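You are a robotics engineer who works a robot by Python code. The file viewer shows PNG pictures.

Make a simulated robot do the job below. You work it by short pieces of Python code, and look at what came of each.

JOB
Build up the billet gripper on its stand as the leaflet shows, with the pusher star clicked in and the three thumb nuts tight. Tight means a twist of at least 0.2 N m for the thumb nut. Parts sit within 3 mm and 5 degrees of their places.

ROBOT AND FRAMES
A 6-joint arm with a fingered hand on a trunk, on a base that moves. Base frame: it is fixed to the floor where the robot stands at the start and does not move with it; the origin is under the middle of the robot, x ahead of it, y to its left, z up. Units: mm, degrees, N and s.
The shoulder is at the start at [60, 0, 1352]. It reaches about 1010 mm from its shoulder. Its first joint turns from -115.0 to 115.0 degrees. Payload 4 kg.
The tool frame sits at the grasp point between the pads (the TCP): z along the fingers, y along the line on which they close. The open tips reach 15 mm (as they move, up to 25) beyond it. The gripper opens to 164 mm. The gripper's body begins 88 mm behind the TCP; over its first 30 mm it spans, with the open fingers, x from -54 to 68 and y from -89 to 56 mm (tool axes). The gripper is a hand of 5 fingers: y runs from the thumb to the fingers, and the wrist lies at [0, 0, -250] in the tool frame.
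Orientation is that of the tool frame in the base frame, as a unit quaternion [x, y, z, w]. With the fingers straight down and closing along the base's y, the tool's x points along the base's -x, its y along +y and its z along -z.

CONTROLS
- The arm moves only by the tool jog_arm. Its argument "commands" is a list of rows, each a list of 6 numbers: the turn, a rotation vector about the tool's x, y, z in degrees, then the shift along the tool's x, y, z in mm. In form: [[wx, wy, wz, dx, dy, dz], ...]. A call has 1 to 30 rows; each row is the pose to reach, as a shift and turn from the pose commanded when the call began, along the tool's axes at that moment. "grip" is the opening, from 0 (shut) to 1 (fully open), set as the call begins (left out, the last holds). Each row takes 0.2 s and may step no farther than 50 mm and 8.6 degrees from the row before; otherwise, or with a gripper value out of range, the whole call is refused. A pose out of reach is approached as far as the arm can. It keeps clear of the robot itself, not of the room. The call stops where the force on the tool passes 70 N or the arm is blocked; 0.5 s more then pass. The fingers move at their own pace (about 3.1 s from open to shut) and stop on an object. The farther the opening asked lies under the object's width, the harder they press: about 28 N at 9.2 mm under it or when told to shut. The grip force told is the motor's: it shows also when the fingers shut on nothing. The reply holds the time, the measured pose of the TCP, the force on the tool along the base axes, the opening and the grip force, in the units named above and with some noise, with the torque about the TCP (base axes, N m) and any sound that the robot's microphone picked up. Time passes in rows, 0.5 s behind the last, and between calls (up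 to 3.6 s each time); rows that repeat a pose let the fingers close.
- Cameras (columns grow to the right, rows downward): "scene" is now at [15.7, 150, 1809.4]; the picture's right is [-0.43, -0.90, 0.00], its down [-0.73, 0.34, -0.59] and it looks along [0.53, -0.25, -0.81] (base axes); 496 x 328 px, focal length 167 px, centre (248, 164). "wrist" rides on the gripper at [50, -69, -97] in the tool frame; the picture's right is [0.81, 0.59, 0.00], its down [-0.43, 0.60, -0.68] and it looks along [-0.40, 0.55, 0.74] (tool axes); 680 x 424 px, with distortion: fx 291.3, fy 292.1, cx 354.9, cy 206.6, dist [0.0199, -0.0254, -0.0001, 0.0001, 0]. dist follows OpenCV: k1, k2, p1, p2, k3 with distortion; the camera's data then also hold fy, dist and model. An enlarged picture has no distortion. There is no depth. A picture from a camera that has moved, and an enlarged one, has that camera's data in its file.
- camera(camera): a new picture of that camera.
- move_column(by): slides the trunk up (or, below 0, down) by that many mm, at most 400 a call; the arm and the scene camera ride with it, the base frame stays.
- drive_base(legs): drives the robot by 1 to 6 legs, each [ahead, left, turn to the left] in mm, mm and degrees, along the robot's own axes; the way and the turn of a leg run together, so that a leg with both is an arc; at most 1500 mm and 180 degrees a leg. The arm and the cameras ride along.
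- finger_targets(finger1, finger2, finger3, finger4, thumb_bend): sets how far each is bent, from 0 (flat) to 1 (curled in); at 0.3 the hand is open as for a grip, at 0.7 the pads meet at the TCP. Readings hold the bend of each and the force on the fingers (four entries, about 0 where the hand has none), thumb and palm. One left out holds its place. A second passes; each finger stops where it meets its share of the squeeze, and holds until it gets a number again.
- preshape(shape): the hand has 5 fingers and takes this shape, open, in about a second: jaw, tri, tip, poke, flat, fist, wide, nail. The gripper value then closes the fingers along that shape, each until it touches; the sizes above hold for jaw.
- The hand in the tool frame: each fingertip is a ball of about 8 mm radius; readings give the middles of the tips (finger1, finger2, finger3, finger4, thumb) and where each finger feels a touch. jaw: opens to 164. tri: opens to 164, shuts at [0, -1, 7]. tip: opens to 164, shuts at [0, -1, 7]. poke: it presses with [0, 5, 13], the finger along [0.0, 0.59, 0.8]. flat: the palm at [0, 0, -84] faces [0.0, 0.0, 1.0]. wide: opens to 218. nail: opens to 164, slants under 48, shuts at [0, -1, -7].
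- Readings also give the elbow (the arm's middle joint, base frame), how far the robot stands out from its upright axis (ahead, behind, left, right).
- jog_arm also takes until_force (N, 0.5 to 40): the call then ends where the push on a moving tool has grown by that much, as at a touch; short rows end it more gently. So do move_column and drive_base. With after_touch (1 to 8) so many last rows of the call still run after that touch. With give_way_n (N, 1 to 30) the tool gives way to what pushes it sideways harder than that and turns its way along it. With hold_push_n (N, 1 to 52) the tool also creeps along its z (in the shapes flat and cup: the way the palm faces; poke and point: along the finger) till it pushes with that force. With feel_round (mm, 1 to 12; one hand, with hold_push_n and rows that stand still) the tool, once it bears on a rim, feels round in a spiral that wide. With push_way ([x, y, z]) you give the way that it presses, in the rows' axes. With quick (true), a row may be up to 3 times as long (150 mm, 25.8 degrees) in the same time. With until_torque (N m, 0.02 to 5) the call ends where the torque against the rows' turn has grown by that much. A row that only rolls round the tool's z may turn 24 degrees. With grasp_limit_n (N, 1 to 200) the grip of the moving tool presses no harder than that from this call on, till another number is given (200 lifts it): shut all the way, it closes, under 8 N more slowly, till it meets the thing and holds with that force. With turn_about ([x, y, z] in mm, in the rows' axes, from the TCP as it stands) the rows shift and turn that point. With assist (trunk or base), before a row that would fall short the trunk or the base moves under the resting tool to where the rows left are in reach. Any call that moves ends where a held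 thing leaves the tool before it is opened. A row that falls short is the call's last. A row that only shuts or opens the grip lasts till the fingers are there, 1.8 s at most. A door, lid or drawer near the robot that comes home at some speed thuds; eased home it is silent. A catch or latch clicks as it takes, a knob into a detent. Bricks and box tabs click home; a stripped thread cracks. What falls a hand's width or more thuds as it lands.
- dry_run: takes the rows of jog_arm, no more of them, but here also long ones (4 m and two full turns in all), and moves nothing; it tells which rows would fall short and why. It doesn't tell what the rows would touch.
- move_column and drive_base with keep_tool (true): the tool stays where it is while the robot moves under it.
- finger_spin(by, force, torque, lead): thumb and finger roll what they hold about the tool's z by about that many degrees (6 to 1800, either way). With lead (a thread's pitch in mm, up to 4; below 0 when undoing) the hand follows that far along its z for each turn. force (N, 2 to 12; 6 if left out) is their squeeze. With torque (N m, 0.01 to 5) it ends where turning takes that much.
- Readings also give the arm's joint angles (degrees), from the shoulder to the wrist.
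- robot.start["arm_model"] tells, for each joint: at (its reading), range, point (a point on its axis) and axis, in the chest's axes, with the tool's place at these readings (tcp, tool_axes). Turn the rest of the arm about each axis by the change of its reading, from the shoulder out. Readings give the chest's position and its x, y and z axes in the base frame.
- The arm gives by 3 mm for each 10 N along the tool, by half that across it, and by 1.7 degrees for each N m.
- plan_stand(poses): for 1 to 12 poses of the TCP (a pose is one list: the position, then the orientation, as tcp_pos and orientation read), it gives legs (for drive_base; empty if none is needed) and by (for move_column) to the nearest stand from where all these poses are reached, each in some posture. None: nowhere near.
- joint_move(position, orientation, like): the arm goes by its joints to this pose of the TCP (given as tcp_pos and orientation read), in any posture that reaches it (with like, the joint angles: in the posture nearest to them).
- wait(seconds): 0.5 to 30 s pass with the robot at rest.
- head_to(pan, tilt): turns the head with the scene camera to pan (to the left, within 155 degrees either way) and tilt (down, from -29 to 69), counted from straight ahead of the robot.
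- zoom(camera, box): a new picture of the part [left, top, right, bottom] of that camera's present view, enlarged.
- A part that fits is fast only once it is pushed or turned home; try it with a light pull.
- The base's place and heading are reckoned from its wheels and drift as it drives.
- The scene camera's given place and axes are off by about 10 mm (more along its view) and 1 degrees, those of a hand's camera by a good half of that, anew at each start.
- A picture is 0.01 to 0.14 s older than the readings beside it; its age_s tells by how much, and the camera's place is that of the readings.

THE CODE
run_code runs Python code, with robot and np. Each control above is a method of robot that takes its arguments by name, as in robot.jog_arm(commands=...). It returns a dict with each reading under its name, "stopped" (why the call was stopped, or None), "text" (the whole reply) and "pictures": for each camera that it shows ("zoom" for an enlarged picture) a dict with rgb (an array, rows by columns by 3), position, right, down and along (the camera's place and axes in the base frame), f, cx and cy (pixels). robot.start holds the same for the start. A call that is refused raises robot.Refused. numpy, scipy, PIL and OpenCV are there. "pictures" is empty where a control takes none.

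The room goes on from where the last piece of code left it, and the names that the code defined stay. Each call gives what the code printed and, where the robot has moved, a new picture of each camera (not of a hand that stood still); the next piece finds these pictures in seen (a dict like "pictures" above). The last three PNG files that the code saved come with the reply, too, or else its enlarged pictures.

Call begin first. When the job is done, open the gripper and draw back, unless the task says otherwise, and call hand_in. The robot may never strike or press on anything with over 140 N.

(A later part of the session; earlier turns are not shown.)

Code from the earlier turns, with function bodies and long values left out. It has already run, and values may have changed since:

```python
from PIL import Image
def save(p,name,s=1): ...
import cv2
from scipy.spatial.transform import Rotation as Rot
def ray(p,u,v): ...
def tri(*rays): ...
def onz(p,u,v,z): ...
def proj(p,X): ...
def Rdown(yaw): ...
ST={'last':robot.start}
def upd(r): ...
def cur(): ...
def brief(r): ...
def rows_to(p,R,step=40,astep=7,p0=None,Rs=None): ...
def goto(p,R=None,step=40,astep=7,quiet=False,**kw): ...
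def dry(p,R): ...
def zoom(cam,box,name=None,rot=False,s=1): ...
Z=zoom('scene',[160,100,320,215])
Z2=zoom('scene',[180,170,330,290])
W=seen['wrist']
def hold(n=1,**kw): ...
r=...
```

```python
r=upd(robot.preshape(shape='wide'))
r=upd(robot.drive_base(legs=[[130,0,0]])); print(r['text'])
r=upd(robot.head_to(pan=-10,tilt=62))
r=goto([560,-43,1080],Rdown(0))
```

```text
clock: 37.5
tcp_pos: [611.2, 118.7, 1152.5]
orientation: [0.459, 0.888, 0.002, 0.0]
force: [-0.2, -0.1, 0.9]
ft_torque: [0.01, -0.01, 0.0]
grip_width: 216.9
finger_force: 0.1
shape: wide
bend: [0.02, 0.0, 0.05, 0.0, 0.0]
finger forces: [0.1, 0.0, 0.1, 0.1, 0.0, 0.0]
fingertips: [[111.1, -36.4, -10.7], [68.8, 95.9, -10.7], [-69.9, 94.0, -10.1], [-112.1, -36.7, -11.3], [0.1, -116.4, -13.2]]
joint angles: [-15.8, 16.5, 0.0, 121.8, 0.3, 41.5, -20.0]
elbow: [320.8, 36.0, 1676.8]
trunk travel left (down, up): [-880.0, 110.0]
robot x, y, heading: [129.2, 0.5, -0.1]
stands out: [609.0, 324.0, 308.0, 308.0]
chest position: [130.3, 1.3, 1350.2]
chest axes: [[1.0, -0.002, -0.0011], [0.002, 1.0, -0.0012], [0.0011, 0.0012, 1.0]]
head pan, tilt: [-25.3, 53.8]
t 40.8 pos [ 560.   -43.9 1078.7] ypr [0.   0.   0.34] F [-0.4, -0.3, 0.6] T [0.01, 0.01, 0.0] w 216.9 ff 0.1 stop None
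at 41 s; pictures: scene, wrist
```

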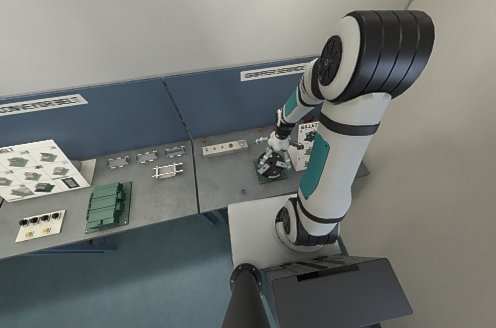

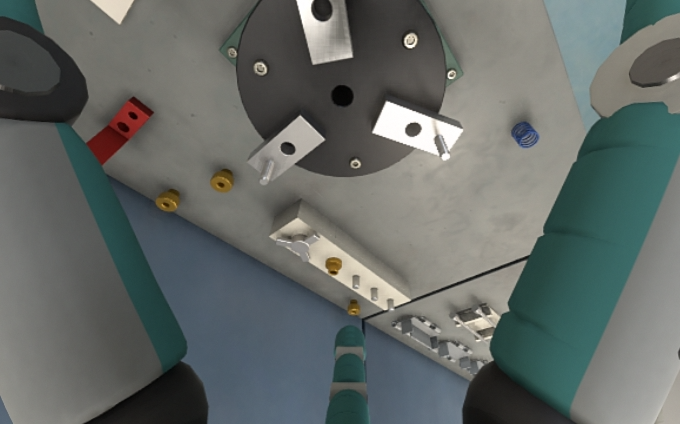

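```python
import time
def wcam():
    return robot.camera(camera='wrist')['pictures']['wrist']
def meanpose(n=3):
    ps=[];qs=[]
    for i in range(n):
        r=upd(robot.wait(seconds=0.5)); ps.append(r['tcp_pos']); qs.append(r['orientation'])
    return np.mean(ps,0),Rot.from_quat(qs).mean(),np.std(ps,0)
def zoomat(X,half=57,base=None,cam='wrist',name=None,rot=False,s=1):
    if base is None: base=robot.camera(camera=cam)['pictures'][cam]
    u,v=proj(base,X); H,Wd=base['rgb'].shape[:2]
    hv=half*H/Wd
    u=np.clip(u,half,Wd-half); v=np.clip(v,hv,H-hv)
    return zoom(cam,[u-half,v-hv,u+half,v+hv],name,rot,s)
C=np.array([577,-43,941.])
views=[]
t0=time.time()
for yaw,p in [(0,(515,-80,1060)),(-54,(490,-43,1050)),(-100,(520,20,1050))]:
    goto(p,Rdown(yaw))
    mp=meanpose(); b=wcam()
    z=zoomat(C,170,b,name=f'v{len(views)}.png',s=1.5)
    views.append(dict(pose=mp,base=b,z=z)); print(mp[0],mp[2],b['position'],z['position'],z['f'],z['cx'],z['cy'],z['along'],b['along'])
print(time.time()-t0)
```

```text
t 41.8 pos [ 513.6  -80.2 1058.4] ypr [ 0.11 -0.   -0.11] F [-0.7, 0.4, 0.0] T [-0.02, -0.02, -0.04] w 216.9 ff 0.1 stop None
[ 513.7  -80.2 1058.5] [0. 0. 0.] [ 463.7 -149.9 1155.8] [ 463.7 -149.9 1155.8] 583.8 403.4 281.8 [ 0.4   0.54 -0.74] [ 0.4   0.54 -0.74]
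t 45.2 pos [ 490.5  -40.4 1052.1] ypr [-54.     0.05  -0.36] F [0.4, 0.4, 0.1] T [-0.01, 0.0, -0.06] w 216.9 ff 0.1 stop None
[ 490.7  -40.6 1052.1] [0. 0. 0.] [ 403.9  -42.9 1150.4] [ 403.9  -42.9 1150.4] 584.7 338.2 242.1 [ 0.68 -0.   -0.74] [ 0.68 -0.   -0.74]
t 48.5 pos [ 519.8   17.7 1050.9] ypr [-100.3    0.    -0. ] F [-0.8, 0.5, 0.4] T [0.01, 0.03, 0.0] w 216.9 ff 0.1 stop None
[ 519.7   17.4 1051. ] [0. 0. 0.] [ 461.1   79.1 1147.7] [ 461.1   79.1 1147.7] 584.6 342.5 246.6 [ 0.47 -0.49 -0.74] [ 0.47 -0.49 -0.74]
13.432119369506836
at 50 s; pictures: scene, wrist, v0.png, v1.png, v2.png
```

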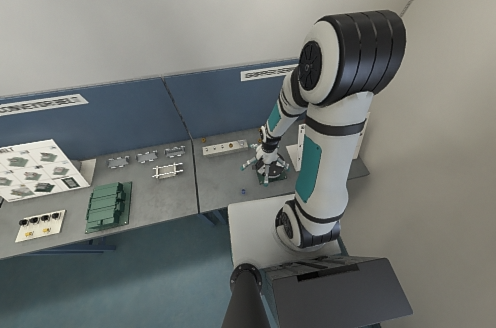

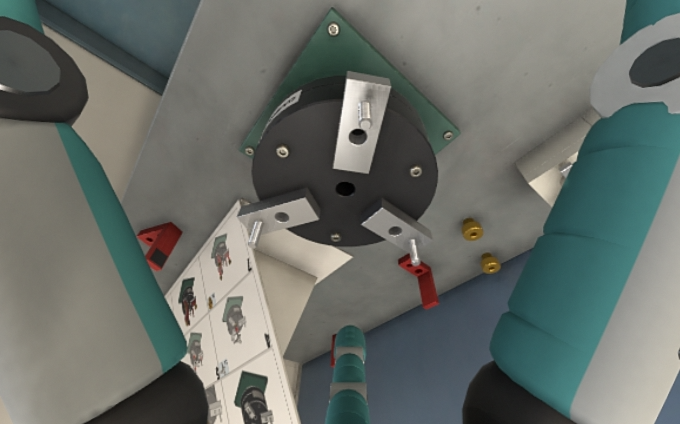

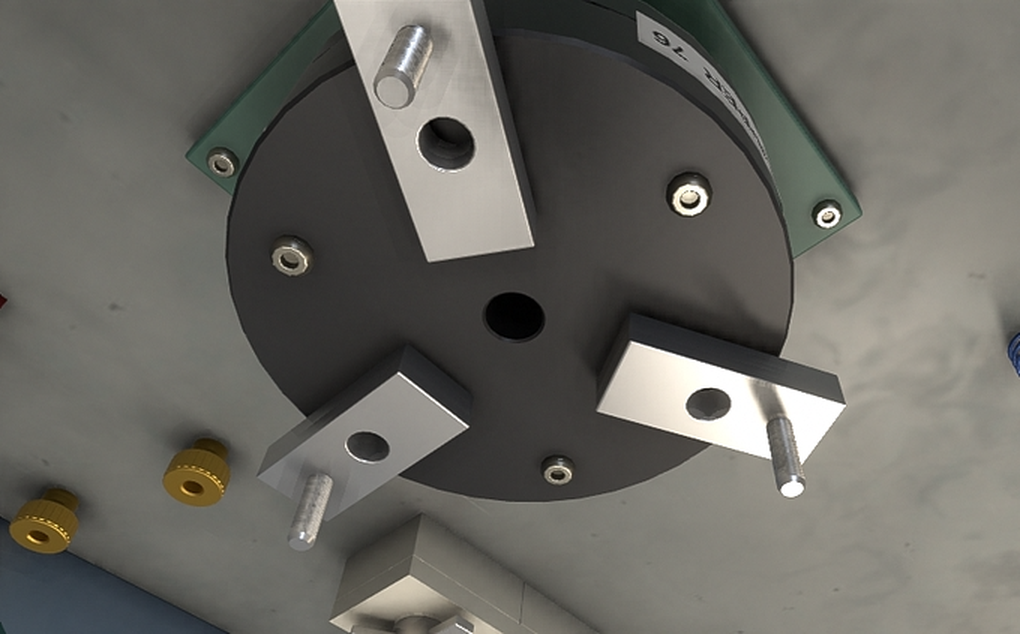

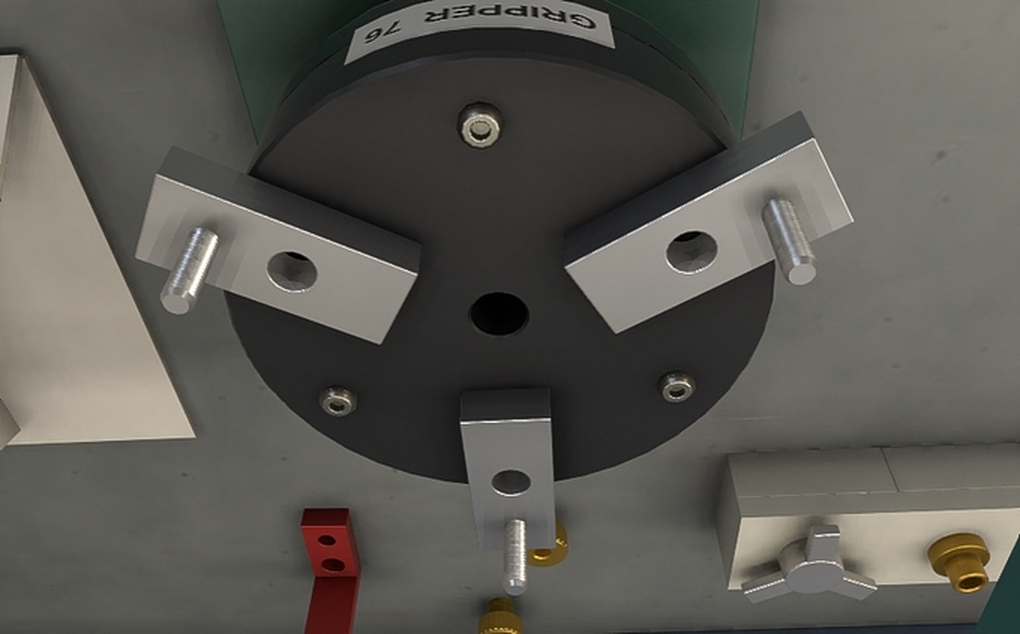

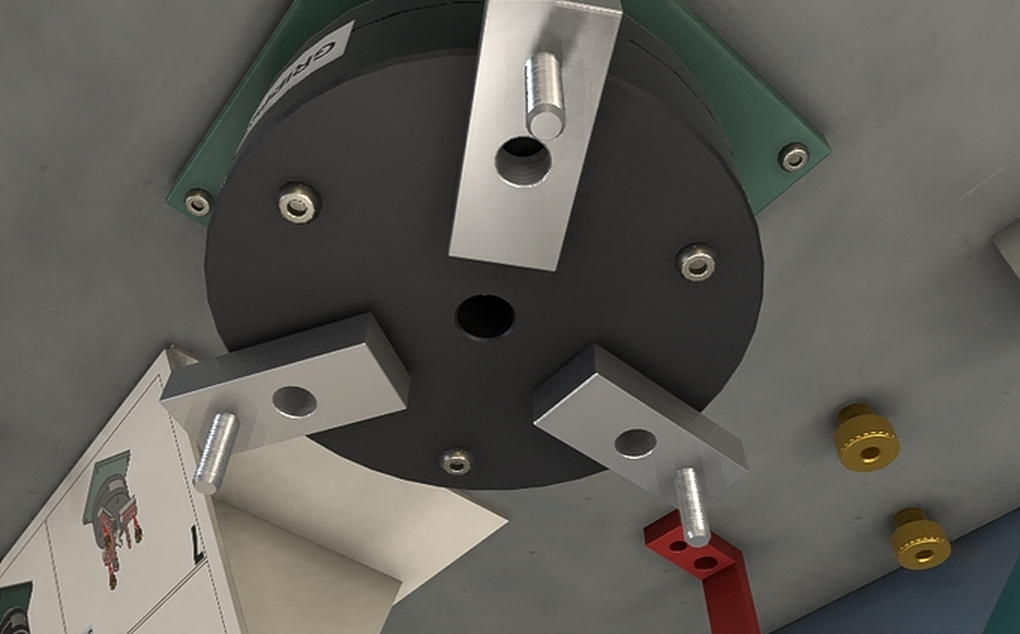

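```python
for yaw,p in [(-144,(577,45,1050)),(-190,(640,20,1050)),(-234,(665,-30,1060))]:
    goto(p,Rdown(yaw))
    mp=meanpose(1); b=wcam()
    z=zoomat(C,170,b,name=f'v{len(views)}.png',s=1.5)
    views.append(dict(pose=mp,base=b,z=z))
print(ST['last']['joint angles'])
```

```text
t 51.7 pos [ 578.    45.1 1050.3] ypr [-144.14    0.22   -0.07] F [-0.8, 0.4, 0.1] T [0.02, 0.03, -0.01] w 216.9 ff 0.1 stop None
t 54.2 pos [ 639.3   22.2 1049.3] ypr [170.13   0.01  -0.11] F [0.1, -0.7, 0.2] T [0.0, -0.02, 0.01] w 216.9 ff 0.0 stop None
t 56.4 pos [ 664.7  -31.6 1059.5] ypr [125.59  -0.21   0.41] F [0.4, -0.2, 0.4] T [0.02, -0.02, 0.01] w 216.9 ff 0.0 stop None
[3.8, 32.4, 0.0, 114.8, 0.8, 32.5, 139.7]
at 57 s; pictures: scene, wrist, v3.png, v4.png, v5.png
```

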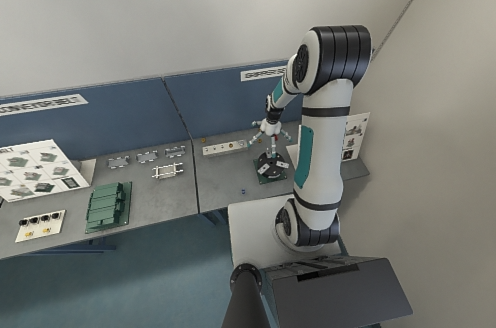

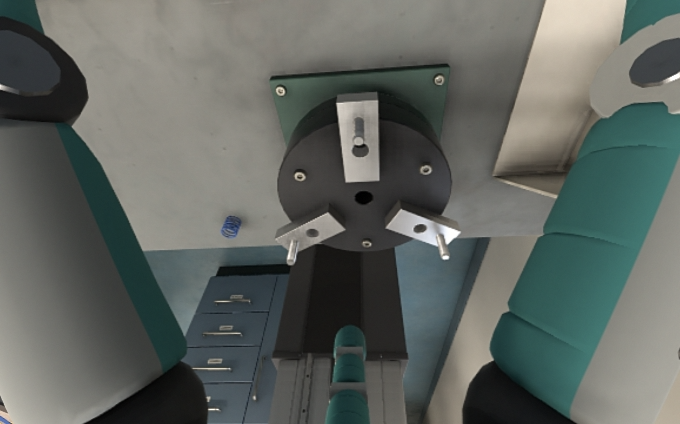

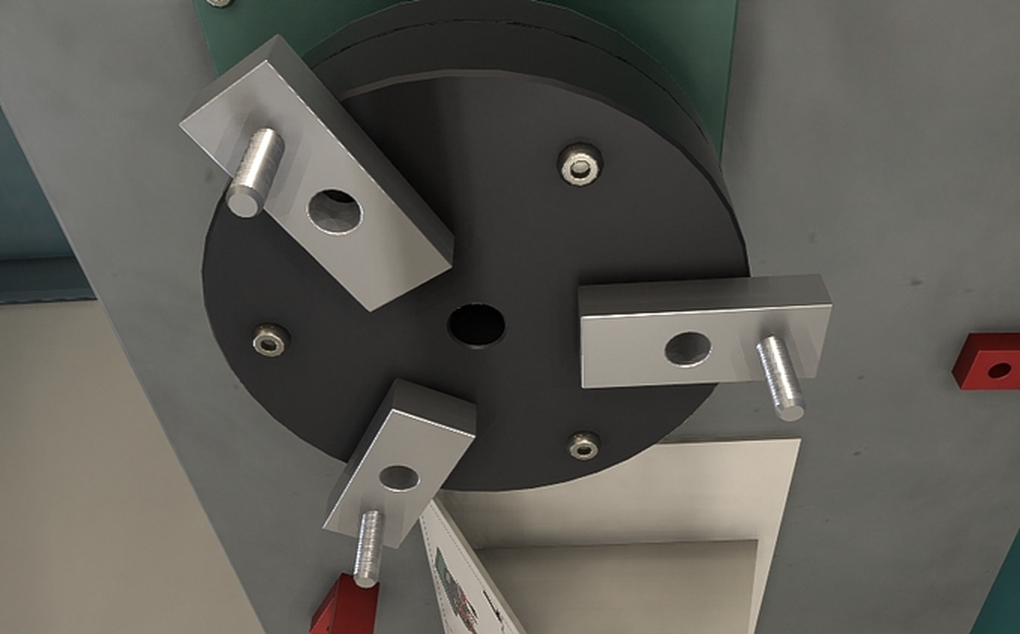

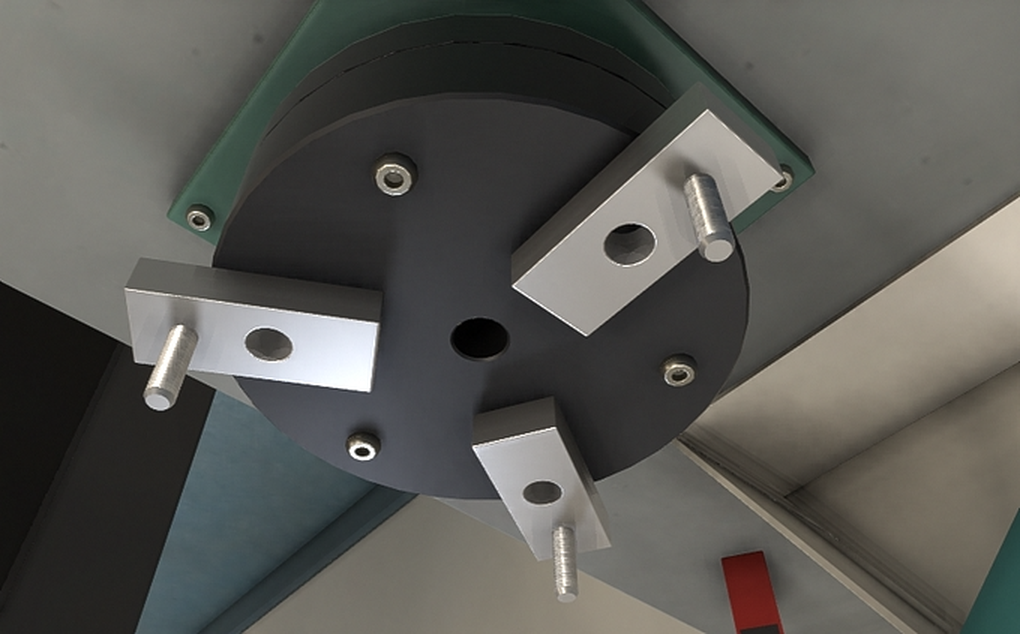

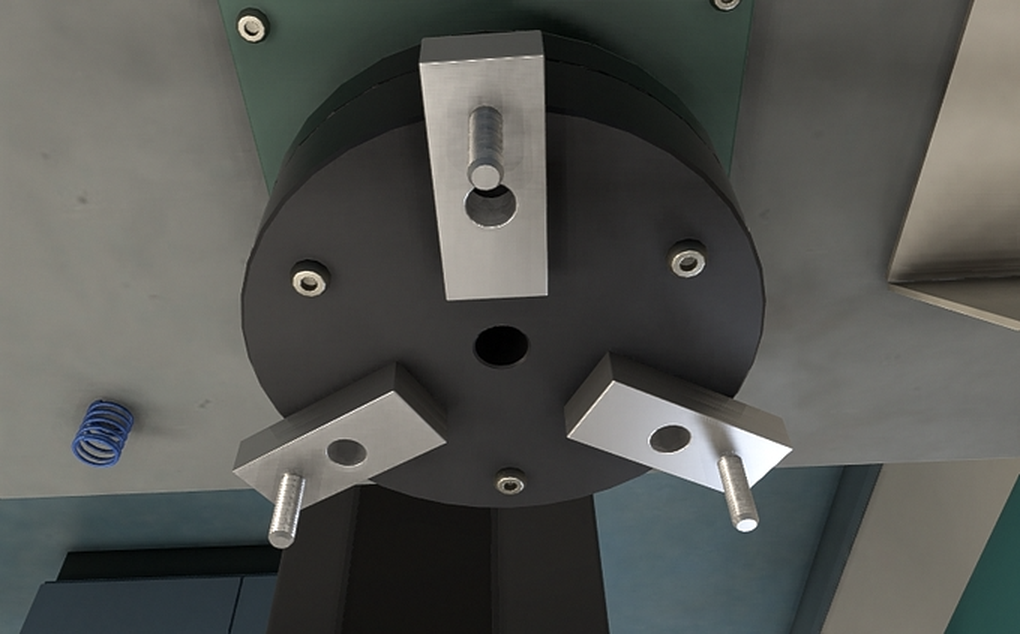

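```python
from scipy.optimize import least_squares
obs=[
dict(c=(514,317),hC=(445.5,144),hB=(708.5,404),hA=(367,447),tC=(392,93),tB=(792,489),tA=(300,543),sF=(689,197),sR=(290,258),sL=(557,472)),
dict(c=(499,314),hC=(292.5,271),hB=(691.5,252),hA=(511,482),tC=(175,303),tB=(802,274),tA=(514,588),sF=(480,129),sR=(338,403),sL=(677,389)),
dict(c=(485,317),hB=(523.5,161),hC=(294.5,401),hA=(635.5,443),tB=(546,125),tC=(206,486),tA=(697,540),sF=(297,205),sL=(697,264),sR=(456,463)),
dict(c=(476,326),hB=(335,211),hC=(399,478),hA=(688,349),tB=(243,204),tC=(365,581),tA=(792,412),sF=(268,342),sL=(580,167),sR=(584,448)),
dict(c=(480,339),hB=(268.5,344),hA=(629.5,245),hC=(542,492),tB=(158,402),tA=(718,250),tC=(567,597),sL=(394,177),sR=(679,372),sF=(362,450)),
dict(c=(501,347),hA=(490,205),hB=(346,452),hC=(669.5,438.5),tA=(485,177),tB=(280,540),tC=(745,524),sL=(309,281),sR=(687,261),sF=(510,483))]
names=list(obs[0])
def corr(p,cal,extra=None):
    M=np.c_[p['right'],p['down'],p['along']]
    U,_,Vt=np.linalg.svd(M);M=U@Vt
    q=dict(p); q['position']=np.array(p['position'])+M@cal[:3]
    M2=M@Rot.from_rotvec(cal[3:6],degrees=True).as_matrix()
    if extra is not None:
        q['position']=q['position']+extra[:3]; M2=Rot.from_rotvec(extra[3:],degrees=True).as_matrix()@M2
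    q['right'],q['down'],q['along']=M2.T
    return q
def BA(views,obs,sp=0.4,sr=0.08):
    X0=np.array([tri(*[ray(v['z'],o[n][0]/1.5,o[n][1]/1.5) for v,o in zip(views,obs) if n in o])[0] for n in names])
    def res(x):
        cal=x[:6];P=x[6:6+3*len(names)].reshape(-1,3);E=x[6+3*len(names):].reshape(-1,6)
        out=[cal[:3]/5,cal[3:]/0.7,(E[:,:3]/sp).ravel(),(E[:,3:]/sr).ravel()]
        for v,o,e in zip(views,obs,E):
            q=corr(v['z'],cal,e)
            for n,X in zip(names,P):
                if n in o: out.append((proj(q,X)-np.array(o[n])/1.5)/0.5)
        return np.concatenate(out)
    s=least_squares(res,np.r_[np.zeros(6),X0.ravel(),np.zeros(6*len(views))])
    cov=np.linalg.inv(s.jac.T@s.jac)
    x=s.x;print('cal',x[:6],'sd',np.sqrt(np.diag(cov))[:6],'rms px',np.sqrt(np.mean(s.fun[6+6*len(views):]**2))*.5)
    print(x[6+3*len(names):].reshape(-1,6))
    return x[:6],dict(zip(names,x[6:6+3*len(names)].reshape(-1,3)))
CAL,P=BA(views,obs)
for n in names:
    d=P[n]-P['c'];print(n,P[n],'r',round(np.hypot(*d[:2]),2),'ang',round(np.degrees(np.arctan2(d[1],d[0])),2))
```

```text
cal [ 2.52 -0.11  0.65 -0.62  0.18 -0.3 ] sd [1.58 3.85 4.02 0.08 0.37 0.4 ] rms px 0.2507201468102986
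[[-0.06  0.05 -0.02  0.06  0.02 -0.03]
 [ 0.05  0.32 -0.67 -0.01  0.06  0.06]
 [-0.33 -0.04  0.18 -0.03  0.06 -0.01]
 [-0.1  -0.19  0.48 -0.09  0.02  0.03]
 [ 0.02 -0.57  0.18 -0.07 -0.06  0.02]
 [ 0.42  0.44 -0.16  0.06 -0.04 -0.08]]
c [570.31 -42.56 951.04] r 0.0 ang 0.0
hC [544.39 -96.51 965.14] r 59.85 ang -115.66
hB [536.97   7.09 965.09] r 59.81 ang 123.88
hA [630.24 -38.25 965.31] r 60.09 ang 4.12
tC [ 534.39 -117.13  991.06] r 82.77 ang -115.72
tB [524.11  26.13 990.97] r 82.78 ang 123.92
tA [653.07 -36.66 990.73] r 82.97 ang 4.08
sF [508.68 -47.1  954.18] r 61.79 ang -175.79
sR [605.25 -93.89 953.99] r 62.09 ang -55.75
sL [597.47  13.15 953.94] r 61.98 ang 64.01
at 57 s; pictures: none, as the robot has not moved
```

```python
from scipy.ndimage import map_coordinates,gaussian_filter
def projN(p,X):
    X=np.atleast_2d(X)-np.array(p['position'])
    z=X@np.array(p['along']);x=X@np.array(p['right'])/z;y=X@np.array(p['down'])/z
    if p.get('dist') is not None:
        k=p['dist'];r2=x*x+y*y;s=1+k[0]*r2+k[1]*r2*r2;x=x*s;y=y*s
    return np.c_[p['cx']+p['f']*x,p['cy']+p.get('fy',p['f'])*y]
def circ(X,r,n=72,ax=(0,0,1)):
    ax=np.array(ax,float);ax/=np.linalg.norm(ax)
    e1=np.cross([0,1,0],ax);e1/=np.linalg.norm(e1);e2=np.cross(ax,e1)
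    t=np.linspace(0,2*np.pi,n,endpoint=False)
    return np.array(X)+r*(np.outer(np.cos(t),e1)+np.outer(np.sin(t),e2))
def fitc(p,X,r,rng=8,sign=1,dr=0.35):
    g=gaussian_filter(np.log(p['rgb'].astype(float).mean(2)+15),0.7)
    a=projN(p,circ(X,r+dr));b=projN(p,circ(X,r-dr))
    def sc(s):
        d=map_coordinates(g,(a+s).T[::-1]-0.5,order=1,mode='nearest')-map_coordinates(g,(b+s).T[::-1]-0.5,order=1,mode='nearest')
        d=np.abs(d) if sign==0 else d*sign
        return np.mean(np.tanh(d*3))
    best=max((sc(np.array([i,j])),i,j) for i in np.arange(-rng,rng+.1,1) for j in np.arange(-rng,rng+.1,1))
    best=max((sc(np.array([i,j])),i,j) for i in best[1]+np.arange(-1,1.01,.2) for j in best[2]+np.arange(-1,1.01,.2))
    return projN(p,X)[0]+best[1:],best[0]
q=corr(views[1]['z'],CAL)
for rr in [5.5,5.75,6,6.25,6.5,6.75,7,7.5,8]:
    print(rr,[round(fitc(q,P[n],rr,3)[1],2) for n in ['c','hA','hB','hC']])
C=P['c'].copy()
def viewpose(T,D,R):
    al=R.apply([-0.40,0.55,0.74]);al/=np.linalg.norm(al)
    return np.array(T)-D*al-R.apply([50,-69,-97])
def tilt(v): return Rot.from_rotvec(v,degrees=True)
for R,D,off in [(tilt([0,-35,0])*Rdown(126),290,(0,0,0)),(tilt([0,-20,0])*tilt([-20,0,0])*Rdown(126),290,(0,0,0)),(tilt([0,-20,0])*Rdown(126),280,(0,130,0))]:
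    p=viewpose(C+off,D,R); print(p); dry(p,R)
```

```text
5.5 [np.float64(0.38), np.float64(0.51), np.float64(0.53), np.float64(0.49)]
5.75 [np.float64(0.4), np.float64(0.69), np.float64(0.56), np.float64(0.52)]
6 [np.float64(0.42), np.float64(0.82), np.float64(0.83), np.float64(0.75)]
6.25 [np.float64(0.42), np.float64(0.85), np.float64(0.91), np.float64(0.86)]
6.5 [np.float64(0.43), np.float64(0.81), np.float64(0.91), np.float64(0.86)]
6.75 [np.float64(0.44), np.float64(0.68), np.float64(0.77), np.float64(0.71)]
7 [np.float64(0.49), np.float64(0.44), np.float64(0.44), np.float64(0.4)]
7.5 [np.float64(0.56), np.float64(0.32), np.float64(0.31), np.float64(0.29)]
8 [np.float64(0.92), np.float64(0.27), np.float64(0.25), np.float64(0.23)]
[ 594.42  -42.76 1110.17]
would fall short: row 2 (row 2: the arm can't take that pose from this posture; short by 34.0 mm and 14.0 degrees; the last pose is in reach with the trunk moved by 100.0 mm; with assist the robot looks for a place from which the rows are in reach)
fingertips at the last pose, as now bent (base frame): [[666.0, -111.0, 1174.0], [558.0, -155.0, 1098.0], [494.0, -42.0, 1052.0], [559.0, 70.0, 1098.0], [665.0, 27.0, 1175.0]]
[ 637.16   -2.9  1091.97]
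would fall short: row 2 (row 2: joint 6 at its end (1 is at the shoulder); short by 26.0 mm and 15.0 degrees; another posture of the arm reaches the last pose; with assist the robot looks for a place from which the rows are in reach)
fingertips at the last pose, as now bent (base frame): [[715.0, -63.0, 1156.0], [586.0, -104.0, 1125.0], [525.0, 1.0, 1061.0], [613.0, 107.0, 1053.0], [730.0, 67.0, 1114.0]]
[ 630.94   87.24 1089.28]
would fall short: row 2 (row 2: joint 6 at its end (1 is at the shoulder); short by 11.0 mm and 2.0 degrees; another posture of the arm reaches the last pose; with assist the robot looks for a place from which the rows are in reach)
fingertips at the last pose, as now bent (base frame): [[716.0, 19.0, 1132.0], [593.0, -25.0, 1087.0], [518.0, 88.0, 1059.0], [593.0, 200.0, 1087.0], [715.0, 157.0, 1134.0]]
at 57 s; pictures: scene, wrist
```

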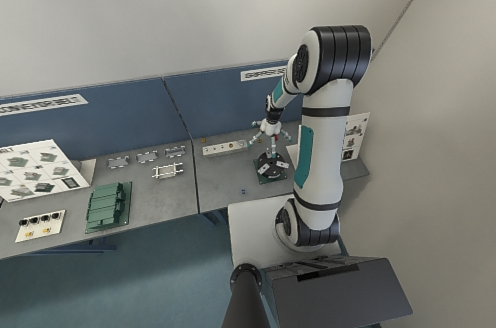

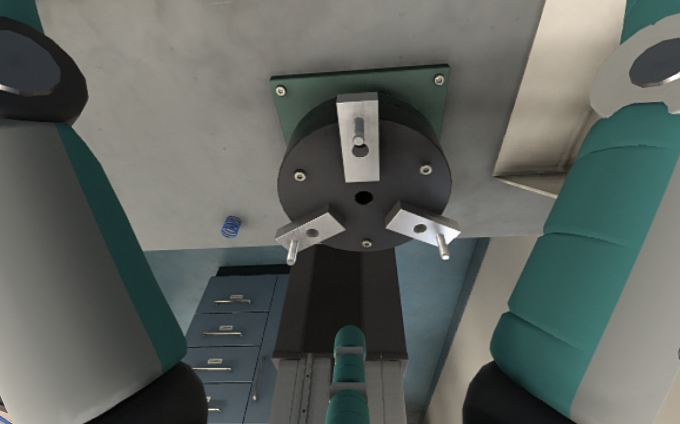

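```python
q=corr(views[1]['z'],CAL)
print([(rr,round(float(fitc(q,P['c'],rr,3)[1]),2)) for rr in [7.75,8,8.25,8.5,8.75,9]])
def addview(name=None):
    upd(robot.wait(seconds=0.5)); b=wcam()
    z=zoomat(C,170,corr(b,CAL),name=name,s=1.5)
    q=corr(z,CAL);o={}
    for n,rr in [('c',8.2),('hA',6.3),('hB',6.3),('hC',6.3)]:
        uv,s=fitc(q,P[n],rr,12)
        if s>0.6: o[n]=tuple(uv*1.5)
        print(n,(uv-proj(q,P[n])),round(s,2),end='; ')
    print()
    views.append(dict(base=b,z=z)); obs.append(o)
goto([665,80,1060],Rdown(126)); addview()
goto([600,60,1100],Rdown(-144))
R=tilt([25,0,0])*Rdown(-144); p=viewpose(C,280,R); print(p); dry(p,R)
R=tilt([-25,0,0])*Rdown(-144); p=viewpose(C,290,R); print(p); dry(p,R)
R=tilt([0,28,0])*Rdown(-54); p=viewpose(C,270,R); print(p); dry(p,R)
```

```text
[(7.75, 0.79), (8, 0.92), (8.25, 0.95), (8.5, 0.93), (8.75, 0.83), (9, 0.62)]
t 57.9 pos [ 665.7   83.  1060.6] ypr [126.25  -0.15  -0.21] F [-0.4, 1.0, -0.5] T [0.02, -0.03, 0.0] w 216.9 ff 0.0 stop None
c [-0.8 -3.2] 0.95; hA [-1.4 -3.4] 0.91; hB [-0.6 -1.6] 0.88; hC [-0.2 -1.8] 0.91; 
t 61.4 pos [ 600.    59.  1100.4] ypr [-143.78    0.33   -0.11] F [0.9, 0.4, 0.6] T [-0.01, 0.0, 0.01] w 216.9 ff 0.0 stop None
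[ 570.51    5.79 1094.04]
every row is in reach
fingertips at the last pose, as now bent (base frame): [[639.0, 85.0, 1143.0], [682.0, -34.0, 1088.0], [569.0, -105.0, 1053.0], [457.0, -32.0, 1087.0], [501.0, 85.0, 1145.0]]
[ 570.51  107.3  1009.73]
every row is in reach
fingertips at the last pose, as now bent (base frame): [[640.0, 196.0, 979.0], [683.0, 77.0, 1035.0], [569.0, 5.0, 1067.0], [458.0, 79.0, 1034.0], [502.0, 198.0, 981.0]]
[ 532.03  -42.37 1086.69]
every row is in reach
fingertips at the last pose, as now bent (base frame): [[453.0, 26.0, 1139.0], [569.0, 69.0, 1078.0], [639.0, -44.0, 1040.0], [567.0, -156.0, 1078.0], [453.0, -111.0, 1141.0]]
at 61 s; pictures: scene, wrist, 094_zoom.png
```

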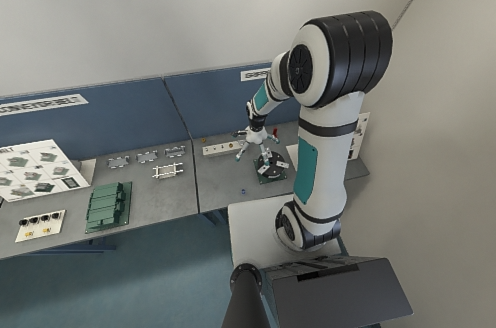

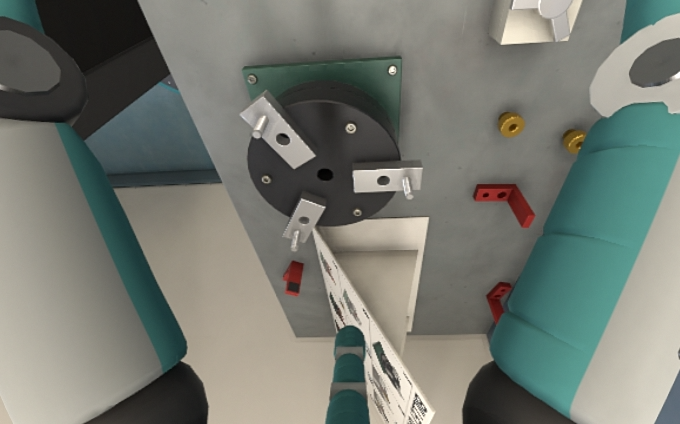

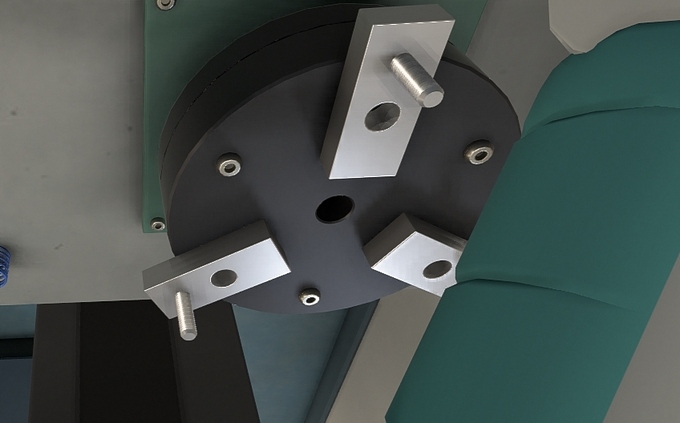

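```python
addview()
R=tilt([25,0,0])*Rdown(-144); goto(viewpose(C,280,R),R); addview()
goto([570,100,1100],Rdown(-144))
R=tilt([-25,0,0])*Rdown(-144); goto(viewpose(C,320,R),R); addview()
goto([540,30,1110],Rdown(-90))
R=tilt([0,25,0])*Rdown(-54); goto(viewpose(C,270,R),R); addview()
goto([500,60,1060],Rdown(-54)); addview()
goto([520,-43,1025],Rdown(-54)); addview()
CAL,P=BA(views,obs)
for n in names:
    d=P[n]-P['c'];print(n,P[n],'r',round(np.hypot(*d[:2]),2),'ang',round(np.degrees(np.arctan2(d[1],d[0])),2))
```

```text
c [ 2.8 -0.8] 0.93; hA [ 2.8 -0.6] 0.94; hB [ 2.2 -0.6] 0.94; hC [2. 0.] 0.79; 
t 63.2 pos [ 571.2    3.5 1094.4] ypr [-144.29   -0.15   25.17] F [0.5, -0.5, 0.4] T [0.01, 0.02, 0.01] w 216.9 ff 0.0 stop None
c [ 0.6 -0.2] 0.89; hA [0.2 0.4] 0.99; hB [0.  0.6] 0.97; hC [0.  0.2] 0.97; 
t 65.1 pos [ 568.6  102.5 1095.5] ypr [-143.53    0.18    0.18] F [1.1, 0.3, 0.1] T [0.04, -0.03, -0.01] w 216.9 ff 0.2 stop None
t 66.6 pos [ 572.6  130.8 1023.4] ypr [-144.47   -0.18  -25.54] F [0.6, 0.5, 0.1] T [0.03, 0.0, 0.03] w 216.9 ff 0.0 stop None
c [1.8 0. ] 0.72; hA [ 1.2 -0.2] 0.66; hB [0.6 0.2] 0.75; hC [0.4 0.6] 0.5; 
t 69.2 pos [ 537.3   31.7 1109.2] ypr [-90.    -0.08   0.57] F [1.1, 0.2, 0.4] T [0.02, 0.01, 0.02] w 216.9 ff 0.1 stop None
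t 71.2 pos [ 526.7  -41.5 1086. ] ypr [-53.87  25.1   -0.47] F [0.0, -0.2, -0.6] T [-0.01, 0.02, 0.0] w 216.9 ff 0.0 stop None
c [1.4 0. ] 0.83; hA [1.4 0.2] 0.97; hB [1.  0.8] 0.99; hC [1.8 0.8] 0.95; 
t 73.0 pos [ 497.    60.2 1061.2] ypr [-53.75  -0.05   0.1 ] F [0.8, -0.1, -0.2] T [0.02, 0.01, 0.0] w 216.9 ff 0.0 stop None
c [3. 2.] 0.96; hA [2.6 2.6] 0.8; hB [3.2 1.8] 0.92; hC [1.8 2.2] 0.82; 
t 74.7 pos [ 519.8  -46.5 1022.3] ypr [-54.16   0.    -0.  ] F [-0.6, -0.4, 1.0] T [-0.01, -0.03, 0.02] w 216.9 ff 0.2 stop None
c [2.4 0.4] 0.97; hA [2.2 1. ] 0.85; hB [3.6 0.4] 0.9; hC [1.6 0.6] 0.88; 
cal [ 3.12 -0.85 -0.07 -0.62 -0.01 -0.08] sd [0.6  0.63 1.1  0.06 0.14 0.15] rms px 0.26756276917598815
[[-0.19  0.32  0.04  0.09  0.02  0.01]
 [-0.06  0.53 -0.59  0.01  0.06  0.09]
 [-0.28  0.19  0.26 -0.02  0.05  0.02]
 [ 0.05 -0.04  0.54 -0.08  0.01  0.06]
 [ 0.19 -0.54  0.23 -0.07 -0.06  0.05]
 [ 0.52  0.41 -0.08  0.06 -0.04 -0.06]
 [-0.29 -0.07  0.23 -0.03  0.04 -0.05]
 [-0.37 -0.17  0.06 -0.03  0.06 -0.05]
 [ 0.11 -0.01  0.11 -0.02 -0.02  0.  ]
 [-0.04  0.1  -0.16  0.04  0.   -0.02]
 [-0.06 -0.07  0.32 -0.01 -0.02 -0.01]
 [ 0.15 -0.22 -0.44  0.02  0.05 -0.02]
 [ 0.25 -0.42 -0.51 -0.05  0.02 -0.03]]
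c [570.35 -42.38 949.74] r 0.0 ang 0.0
hC [543.87 -96.65 964.13] r 60.38 ang -116.01
hB [536.89   7.74 964.05] r 60.26 ang 123.72
hA [630.63 -38.31 964.25] r 60.42 ang 3.87
tC [ 533.75 -117.33  990.11] r 83.41 ang -116.03
tB [524.09  26.94 990.05] r 83.34 ang 123.72
tA [653.58 -36.87 989.82] r 83.41 ang 3.79
sF [508.21 -46.69 953.  ] r 62.29 ang -176.03
sR [605.17 -94.24 952.83] r 62.47 ang -56.12
sL [597.86  13.53 952.8 ] r 62.31 ang 63.8
at 75 s; pictures: scene, wrist, 116_zoom.png, 120_zoom.png, 124_zoom.png
```

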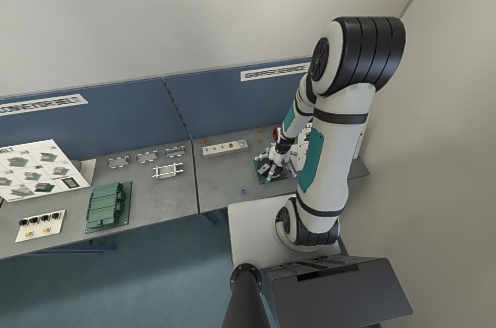

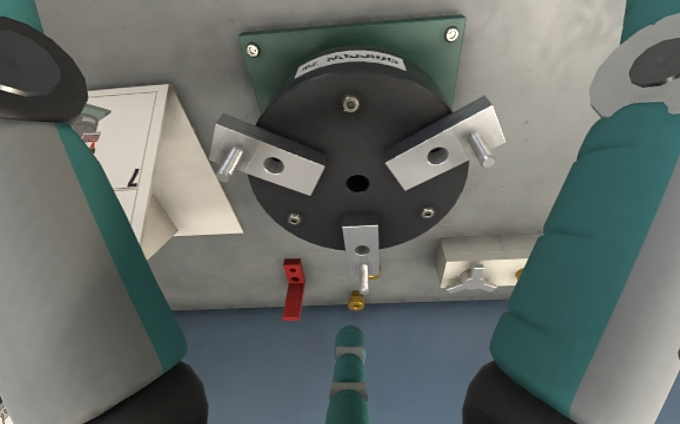

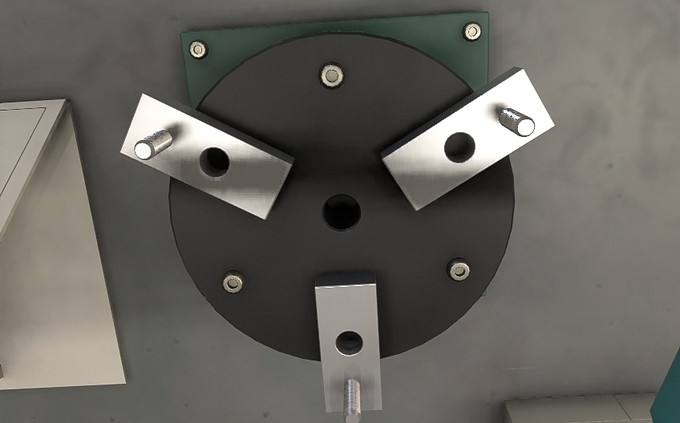

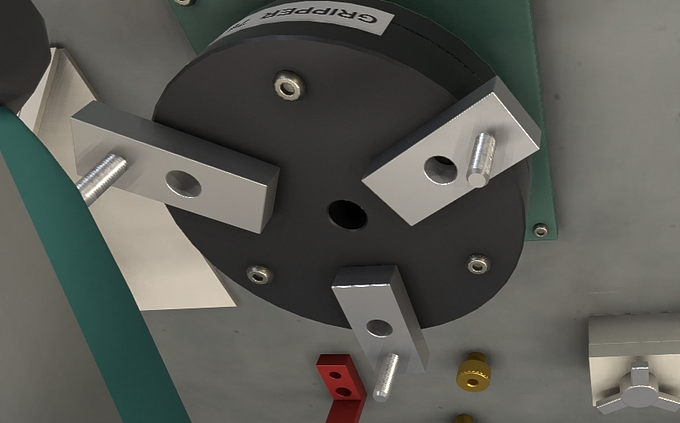

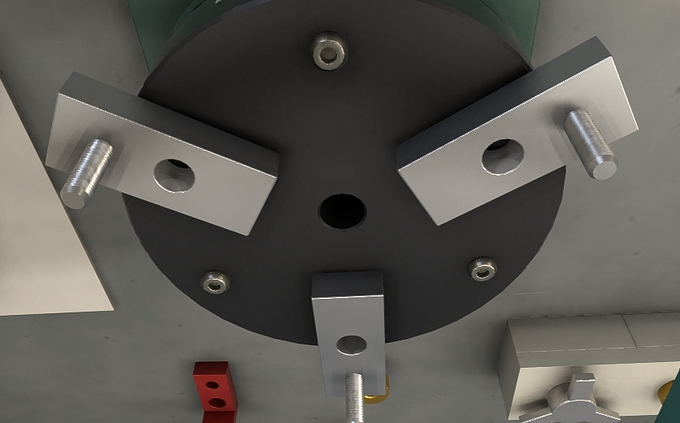

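```python
C=P['c'].copy()
def look(X,half=57,name=None,s=1.5,rot=False):
    b=corr(wcam(),CAL)
    return corr(zoomat(X,half,b,name=name,s=s,rot=rot),CAL)
goto([520,-43,1060],Rdown(-54))
goto([640,170,1060],Rdown(-54))
goto([680,170,1000],Rdown(-54)); upd(robot.wait(seconds=.5))
K1=look([770,140,900],110,'a.png'); K1b=look([765,280,900],110,'b.png')
```

```text
t 76.0 pos [ 522.5  -40.7 1059.8] ypr [-54.16   0.    -0.  ] F [-0.1, -0.8, 0.0] T [0.04, -0.01, -0.03] w 216.9 ff 0.0 stop None
t 78.1 pos [ 639.7  171.2 1062.7] ypr [-54.16   0.05  -0.1 ] F [-0.3, -1.5, -0.1] T [0.02, 0.01, -0.01] w 216.9 ff 0.2 stop None
t 78.9 pos [ 678.7  171.3 1001.1] ypr [-53.64   0.05   0.15] F [0.5, -0.1, 0.7] T [-0.03, -0.02, 0.0] w 216.9 ff 0.0 stop None
at 79 s; pictures: scene, wrist, a.png, b.png
```

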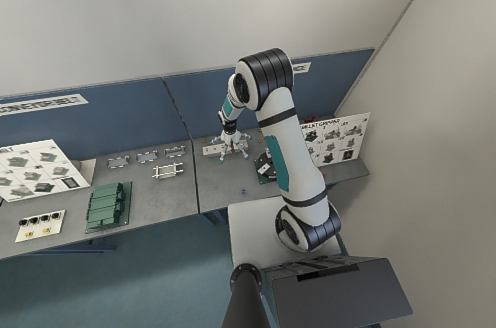

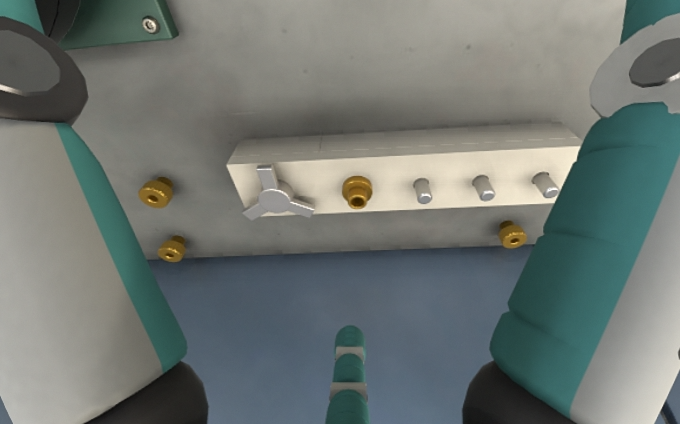

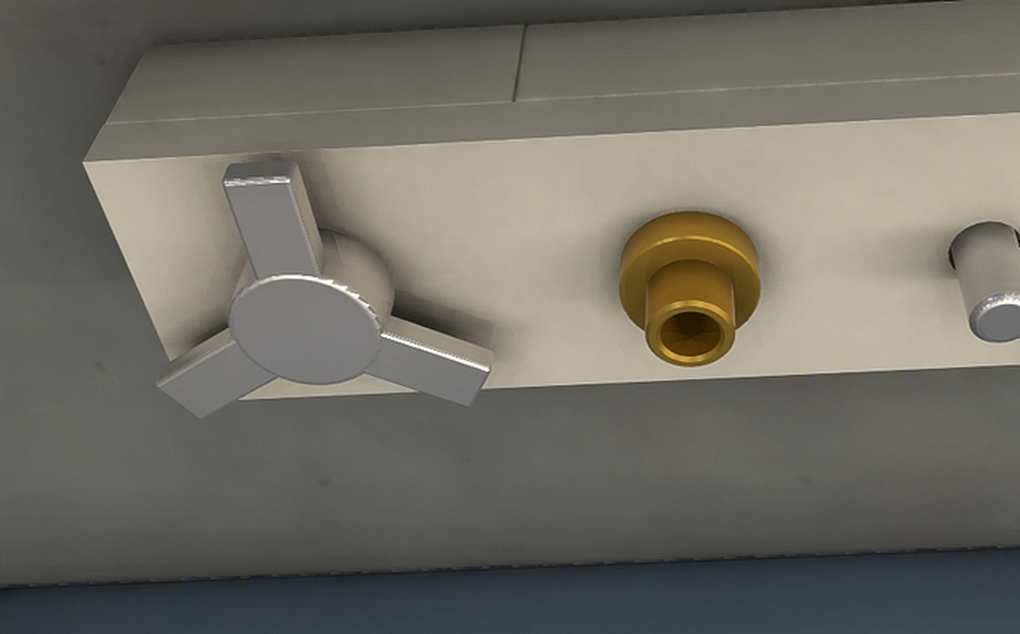

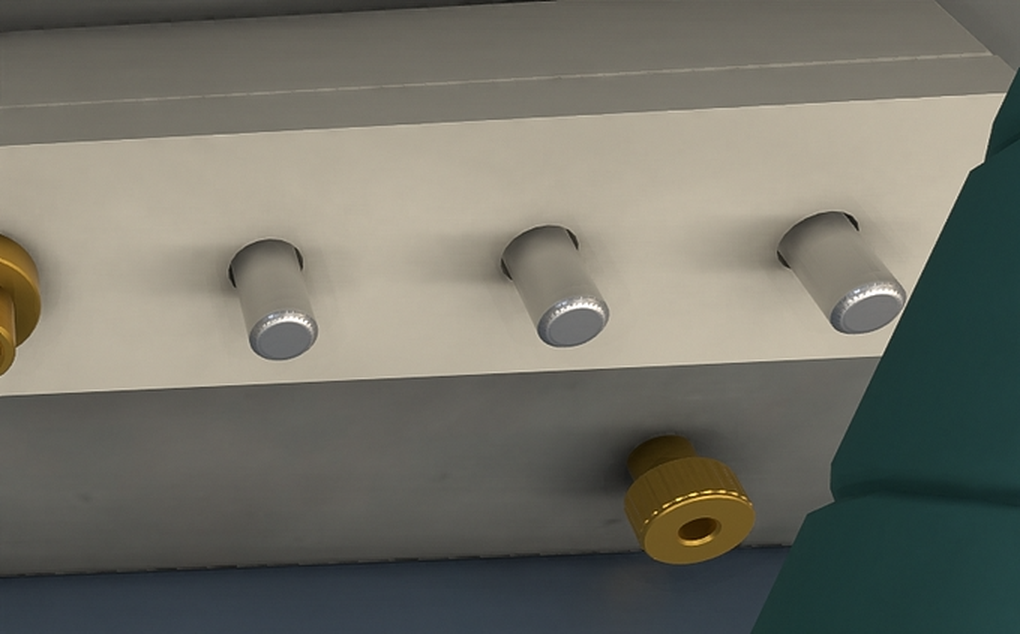

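```python
goto([720,290,1010],Rdown(-130)); upd(robot.wait(seconds=.5))
K2=look([770,140,905],100,'a.png'); K2b=look([765,285,905],170,'b.png')
```

```text
t 82.0 pos [ 723.   286.2 1009.3] ypr [-130.31    0.16   -0.2 ] F [0.4, -0.4, 0.0] T [0.0, -0.04, -0.01] w 216.9 ff 0.1 stop None
at 82 s; pictures: scene, wrist, a.png, b.png
```

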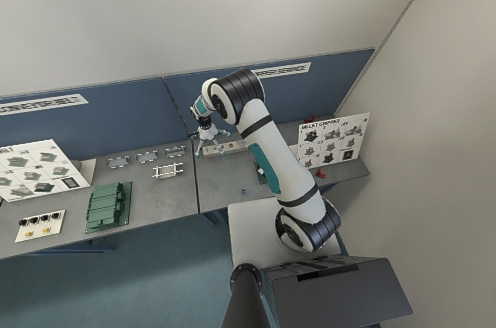

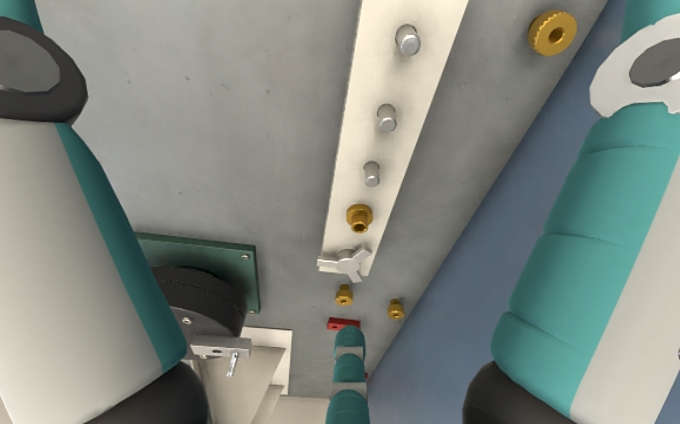

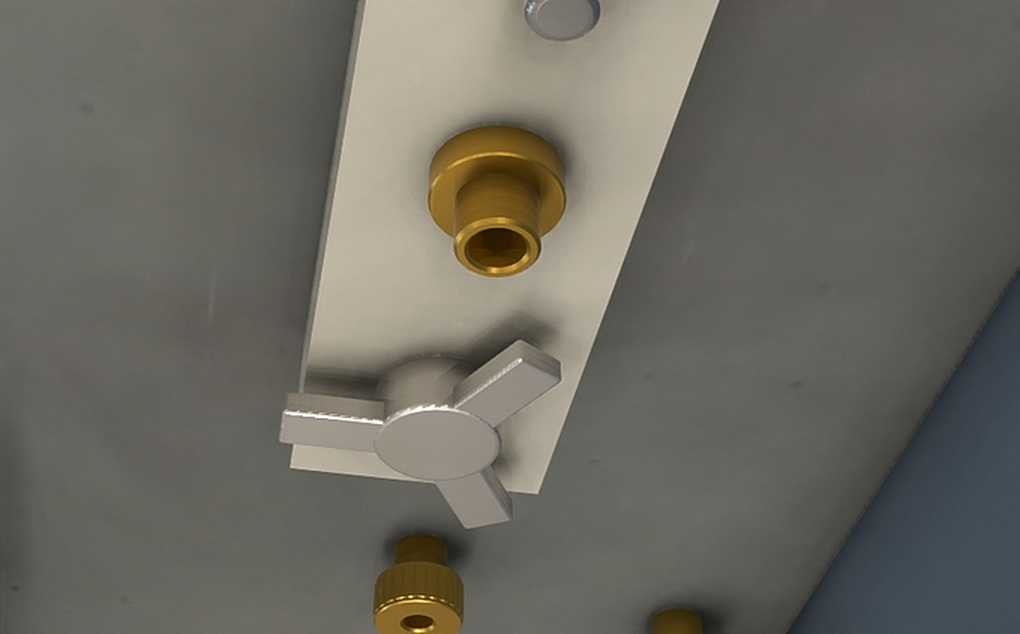

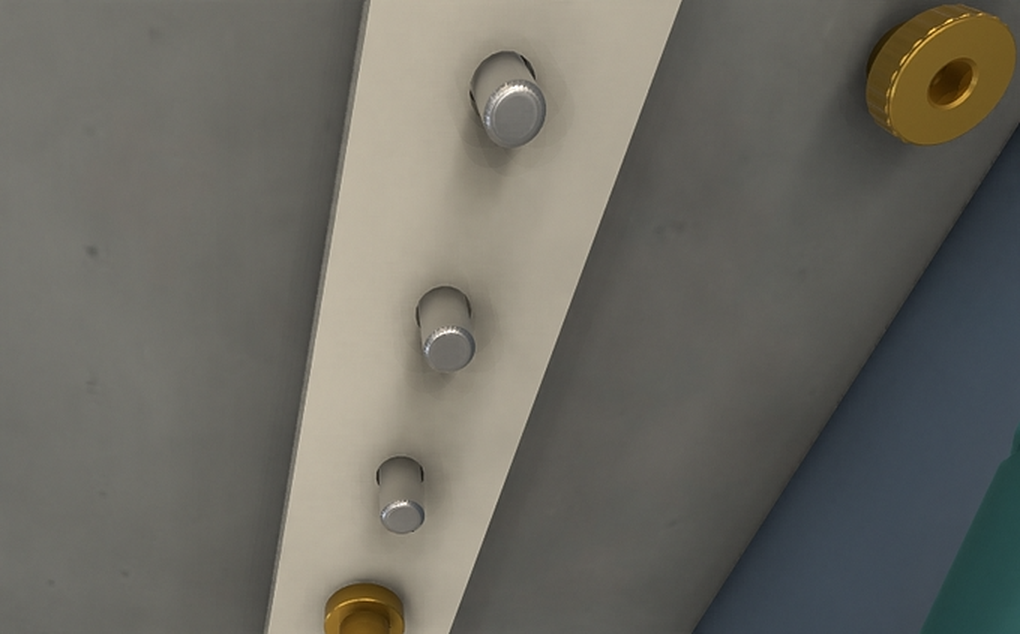

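```python
def rr(p,u,v,s=1.5): return ray(p,u/s,v/s)
def oz(p,u,v,z,s=1.5): return onz(p,u/s,v/s,z)
Q={}
for n,a,b in [('bush',(K1,689.5,336),(K2,497,249)),('star',(K1,305.5,329.5),(K2,437,444)),('d1',(K1b,284,339),(K2b,402,518)),('d2',(K1b,574,326),(K2b,449,353)),('d3',(K1b,869,311),(K2b,516,117)),('nut3',(K1b,698,530),(K2b,953,82)),('rackc',(K1,83,162),(K2,290,467)),('arm1a',(K1,224,186),(K2,279,441)),('arm1b',(K1,289,182),(K2,283,415)),('arm2a',(K1,489,371),(K2,523,358)),('arm2b',(K1,471,406),(K2,560,379)),('arm3a',(K1,200,419),(K2,510,519)),('arm3b',(K1,157,385),(K2,465,529))]:
    X,e=tri(rr(*a),rr(*b));Q[n]=X;print(n,X,e)
print('wall',oz(K1,0,588,855),oz(K1b,780,546,855),oz(K2b,695,633,855),oz(K2b,1019,122,855))
def overlay(p,curves,name,s=1.5,pts=()):
    im=cv2.resize(p['rgb'],None,fx=s,fy=s,interpolation=cv2.INTER_CUBIC).copy()
    for c in curves:
        uv=projN(p,c)*s-0.5
        cv2.polylines(im,[np.round(uv*16).astype(np.int32)],True,(0,255,0),1,cv2.LINE_AA,4)
    for X in pts:
        uv=projN(p,X)[0]*s-0.5; cv2.drawMarker(im,tuple(int(round(x)) for x in uv),(255,0,255),cv2.MARKER_CROSS,9,1)
    Image.fromarray(im).save(name)
zr=Q['rackc'][2]
b=Q['bush'];s_=Q['star']
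cs=[circ(b,8),circ([*b[:2],zr],13),circ([*b[:2],zr+8],13),circ([*b[:2],zr+8],8),circ(s_,13),circ([*s_[:2],zr],13)]
overlay(K1,cs,'a.png');overlay(K2,cs,'b.png')
```

```text
bush [757.8  174.97 918.97] [0.3, 0.3]
star [762.85 103.71 912.22] [0.5, 0.5]
d1 [753.77 230.85 919.13] [0.2, 0.2]
d2 [750.09 280.88 920.02] [0.5, 0.5]
d3 [746.62 331.02 920.05] [0.7, 0.7]
nut3 [846.27 353.47 885.42] [0.2, 0.2]
rackc [735.09  66.31 898.26] [0.5, 0.5]
arm1a [729.3   96.41 912.68] [0.1, 0.1]
arm1b [728.29 107.54 913.45] [0.5, 0.5]
arm2a [773.39 136.86 912.01] [0.3, 0.3]
arm2b [782.55 132.55 912.43] [0.3, 0.3]
arm3a [786.26  78.77 912.41] [0.2, 0.2]
arm3b [776.86  72.71 912.65] [0.4, 0.4]
wall [917.77 -25.74 855.  ] [889.25 405.29 855.  ] [904.49 154.05 855.  ] [889.16 347.38 855.  ]
at 82 s; pictures: a.png, b.png
```

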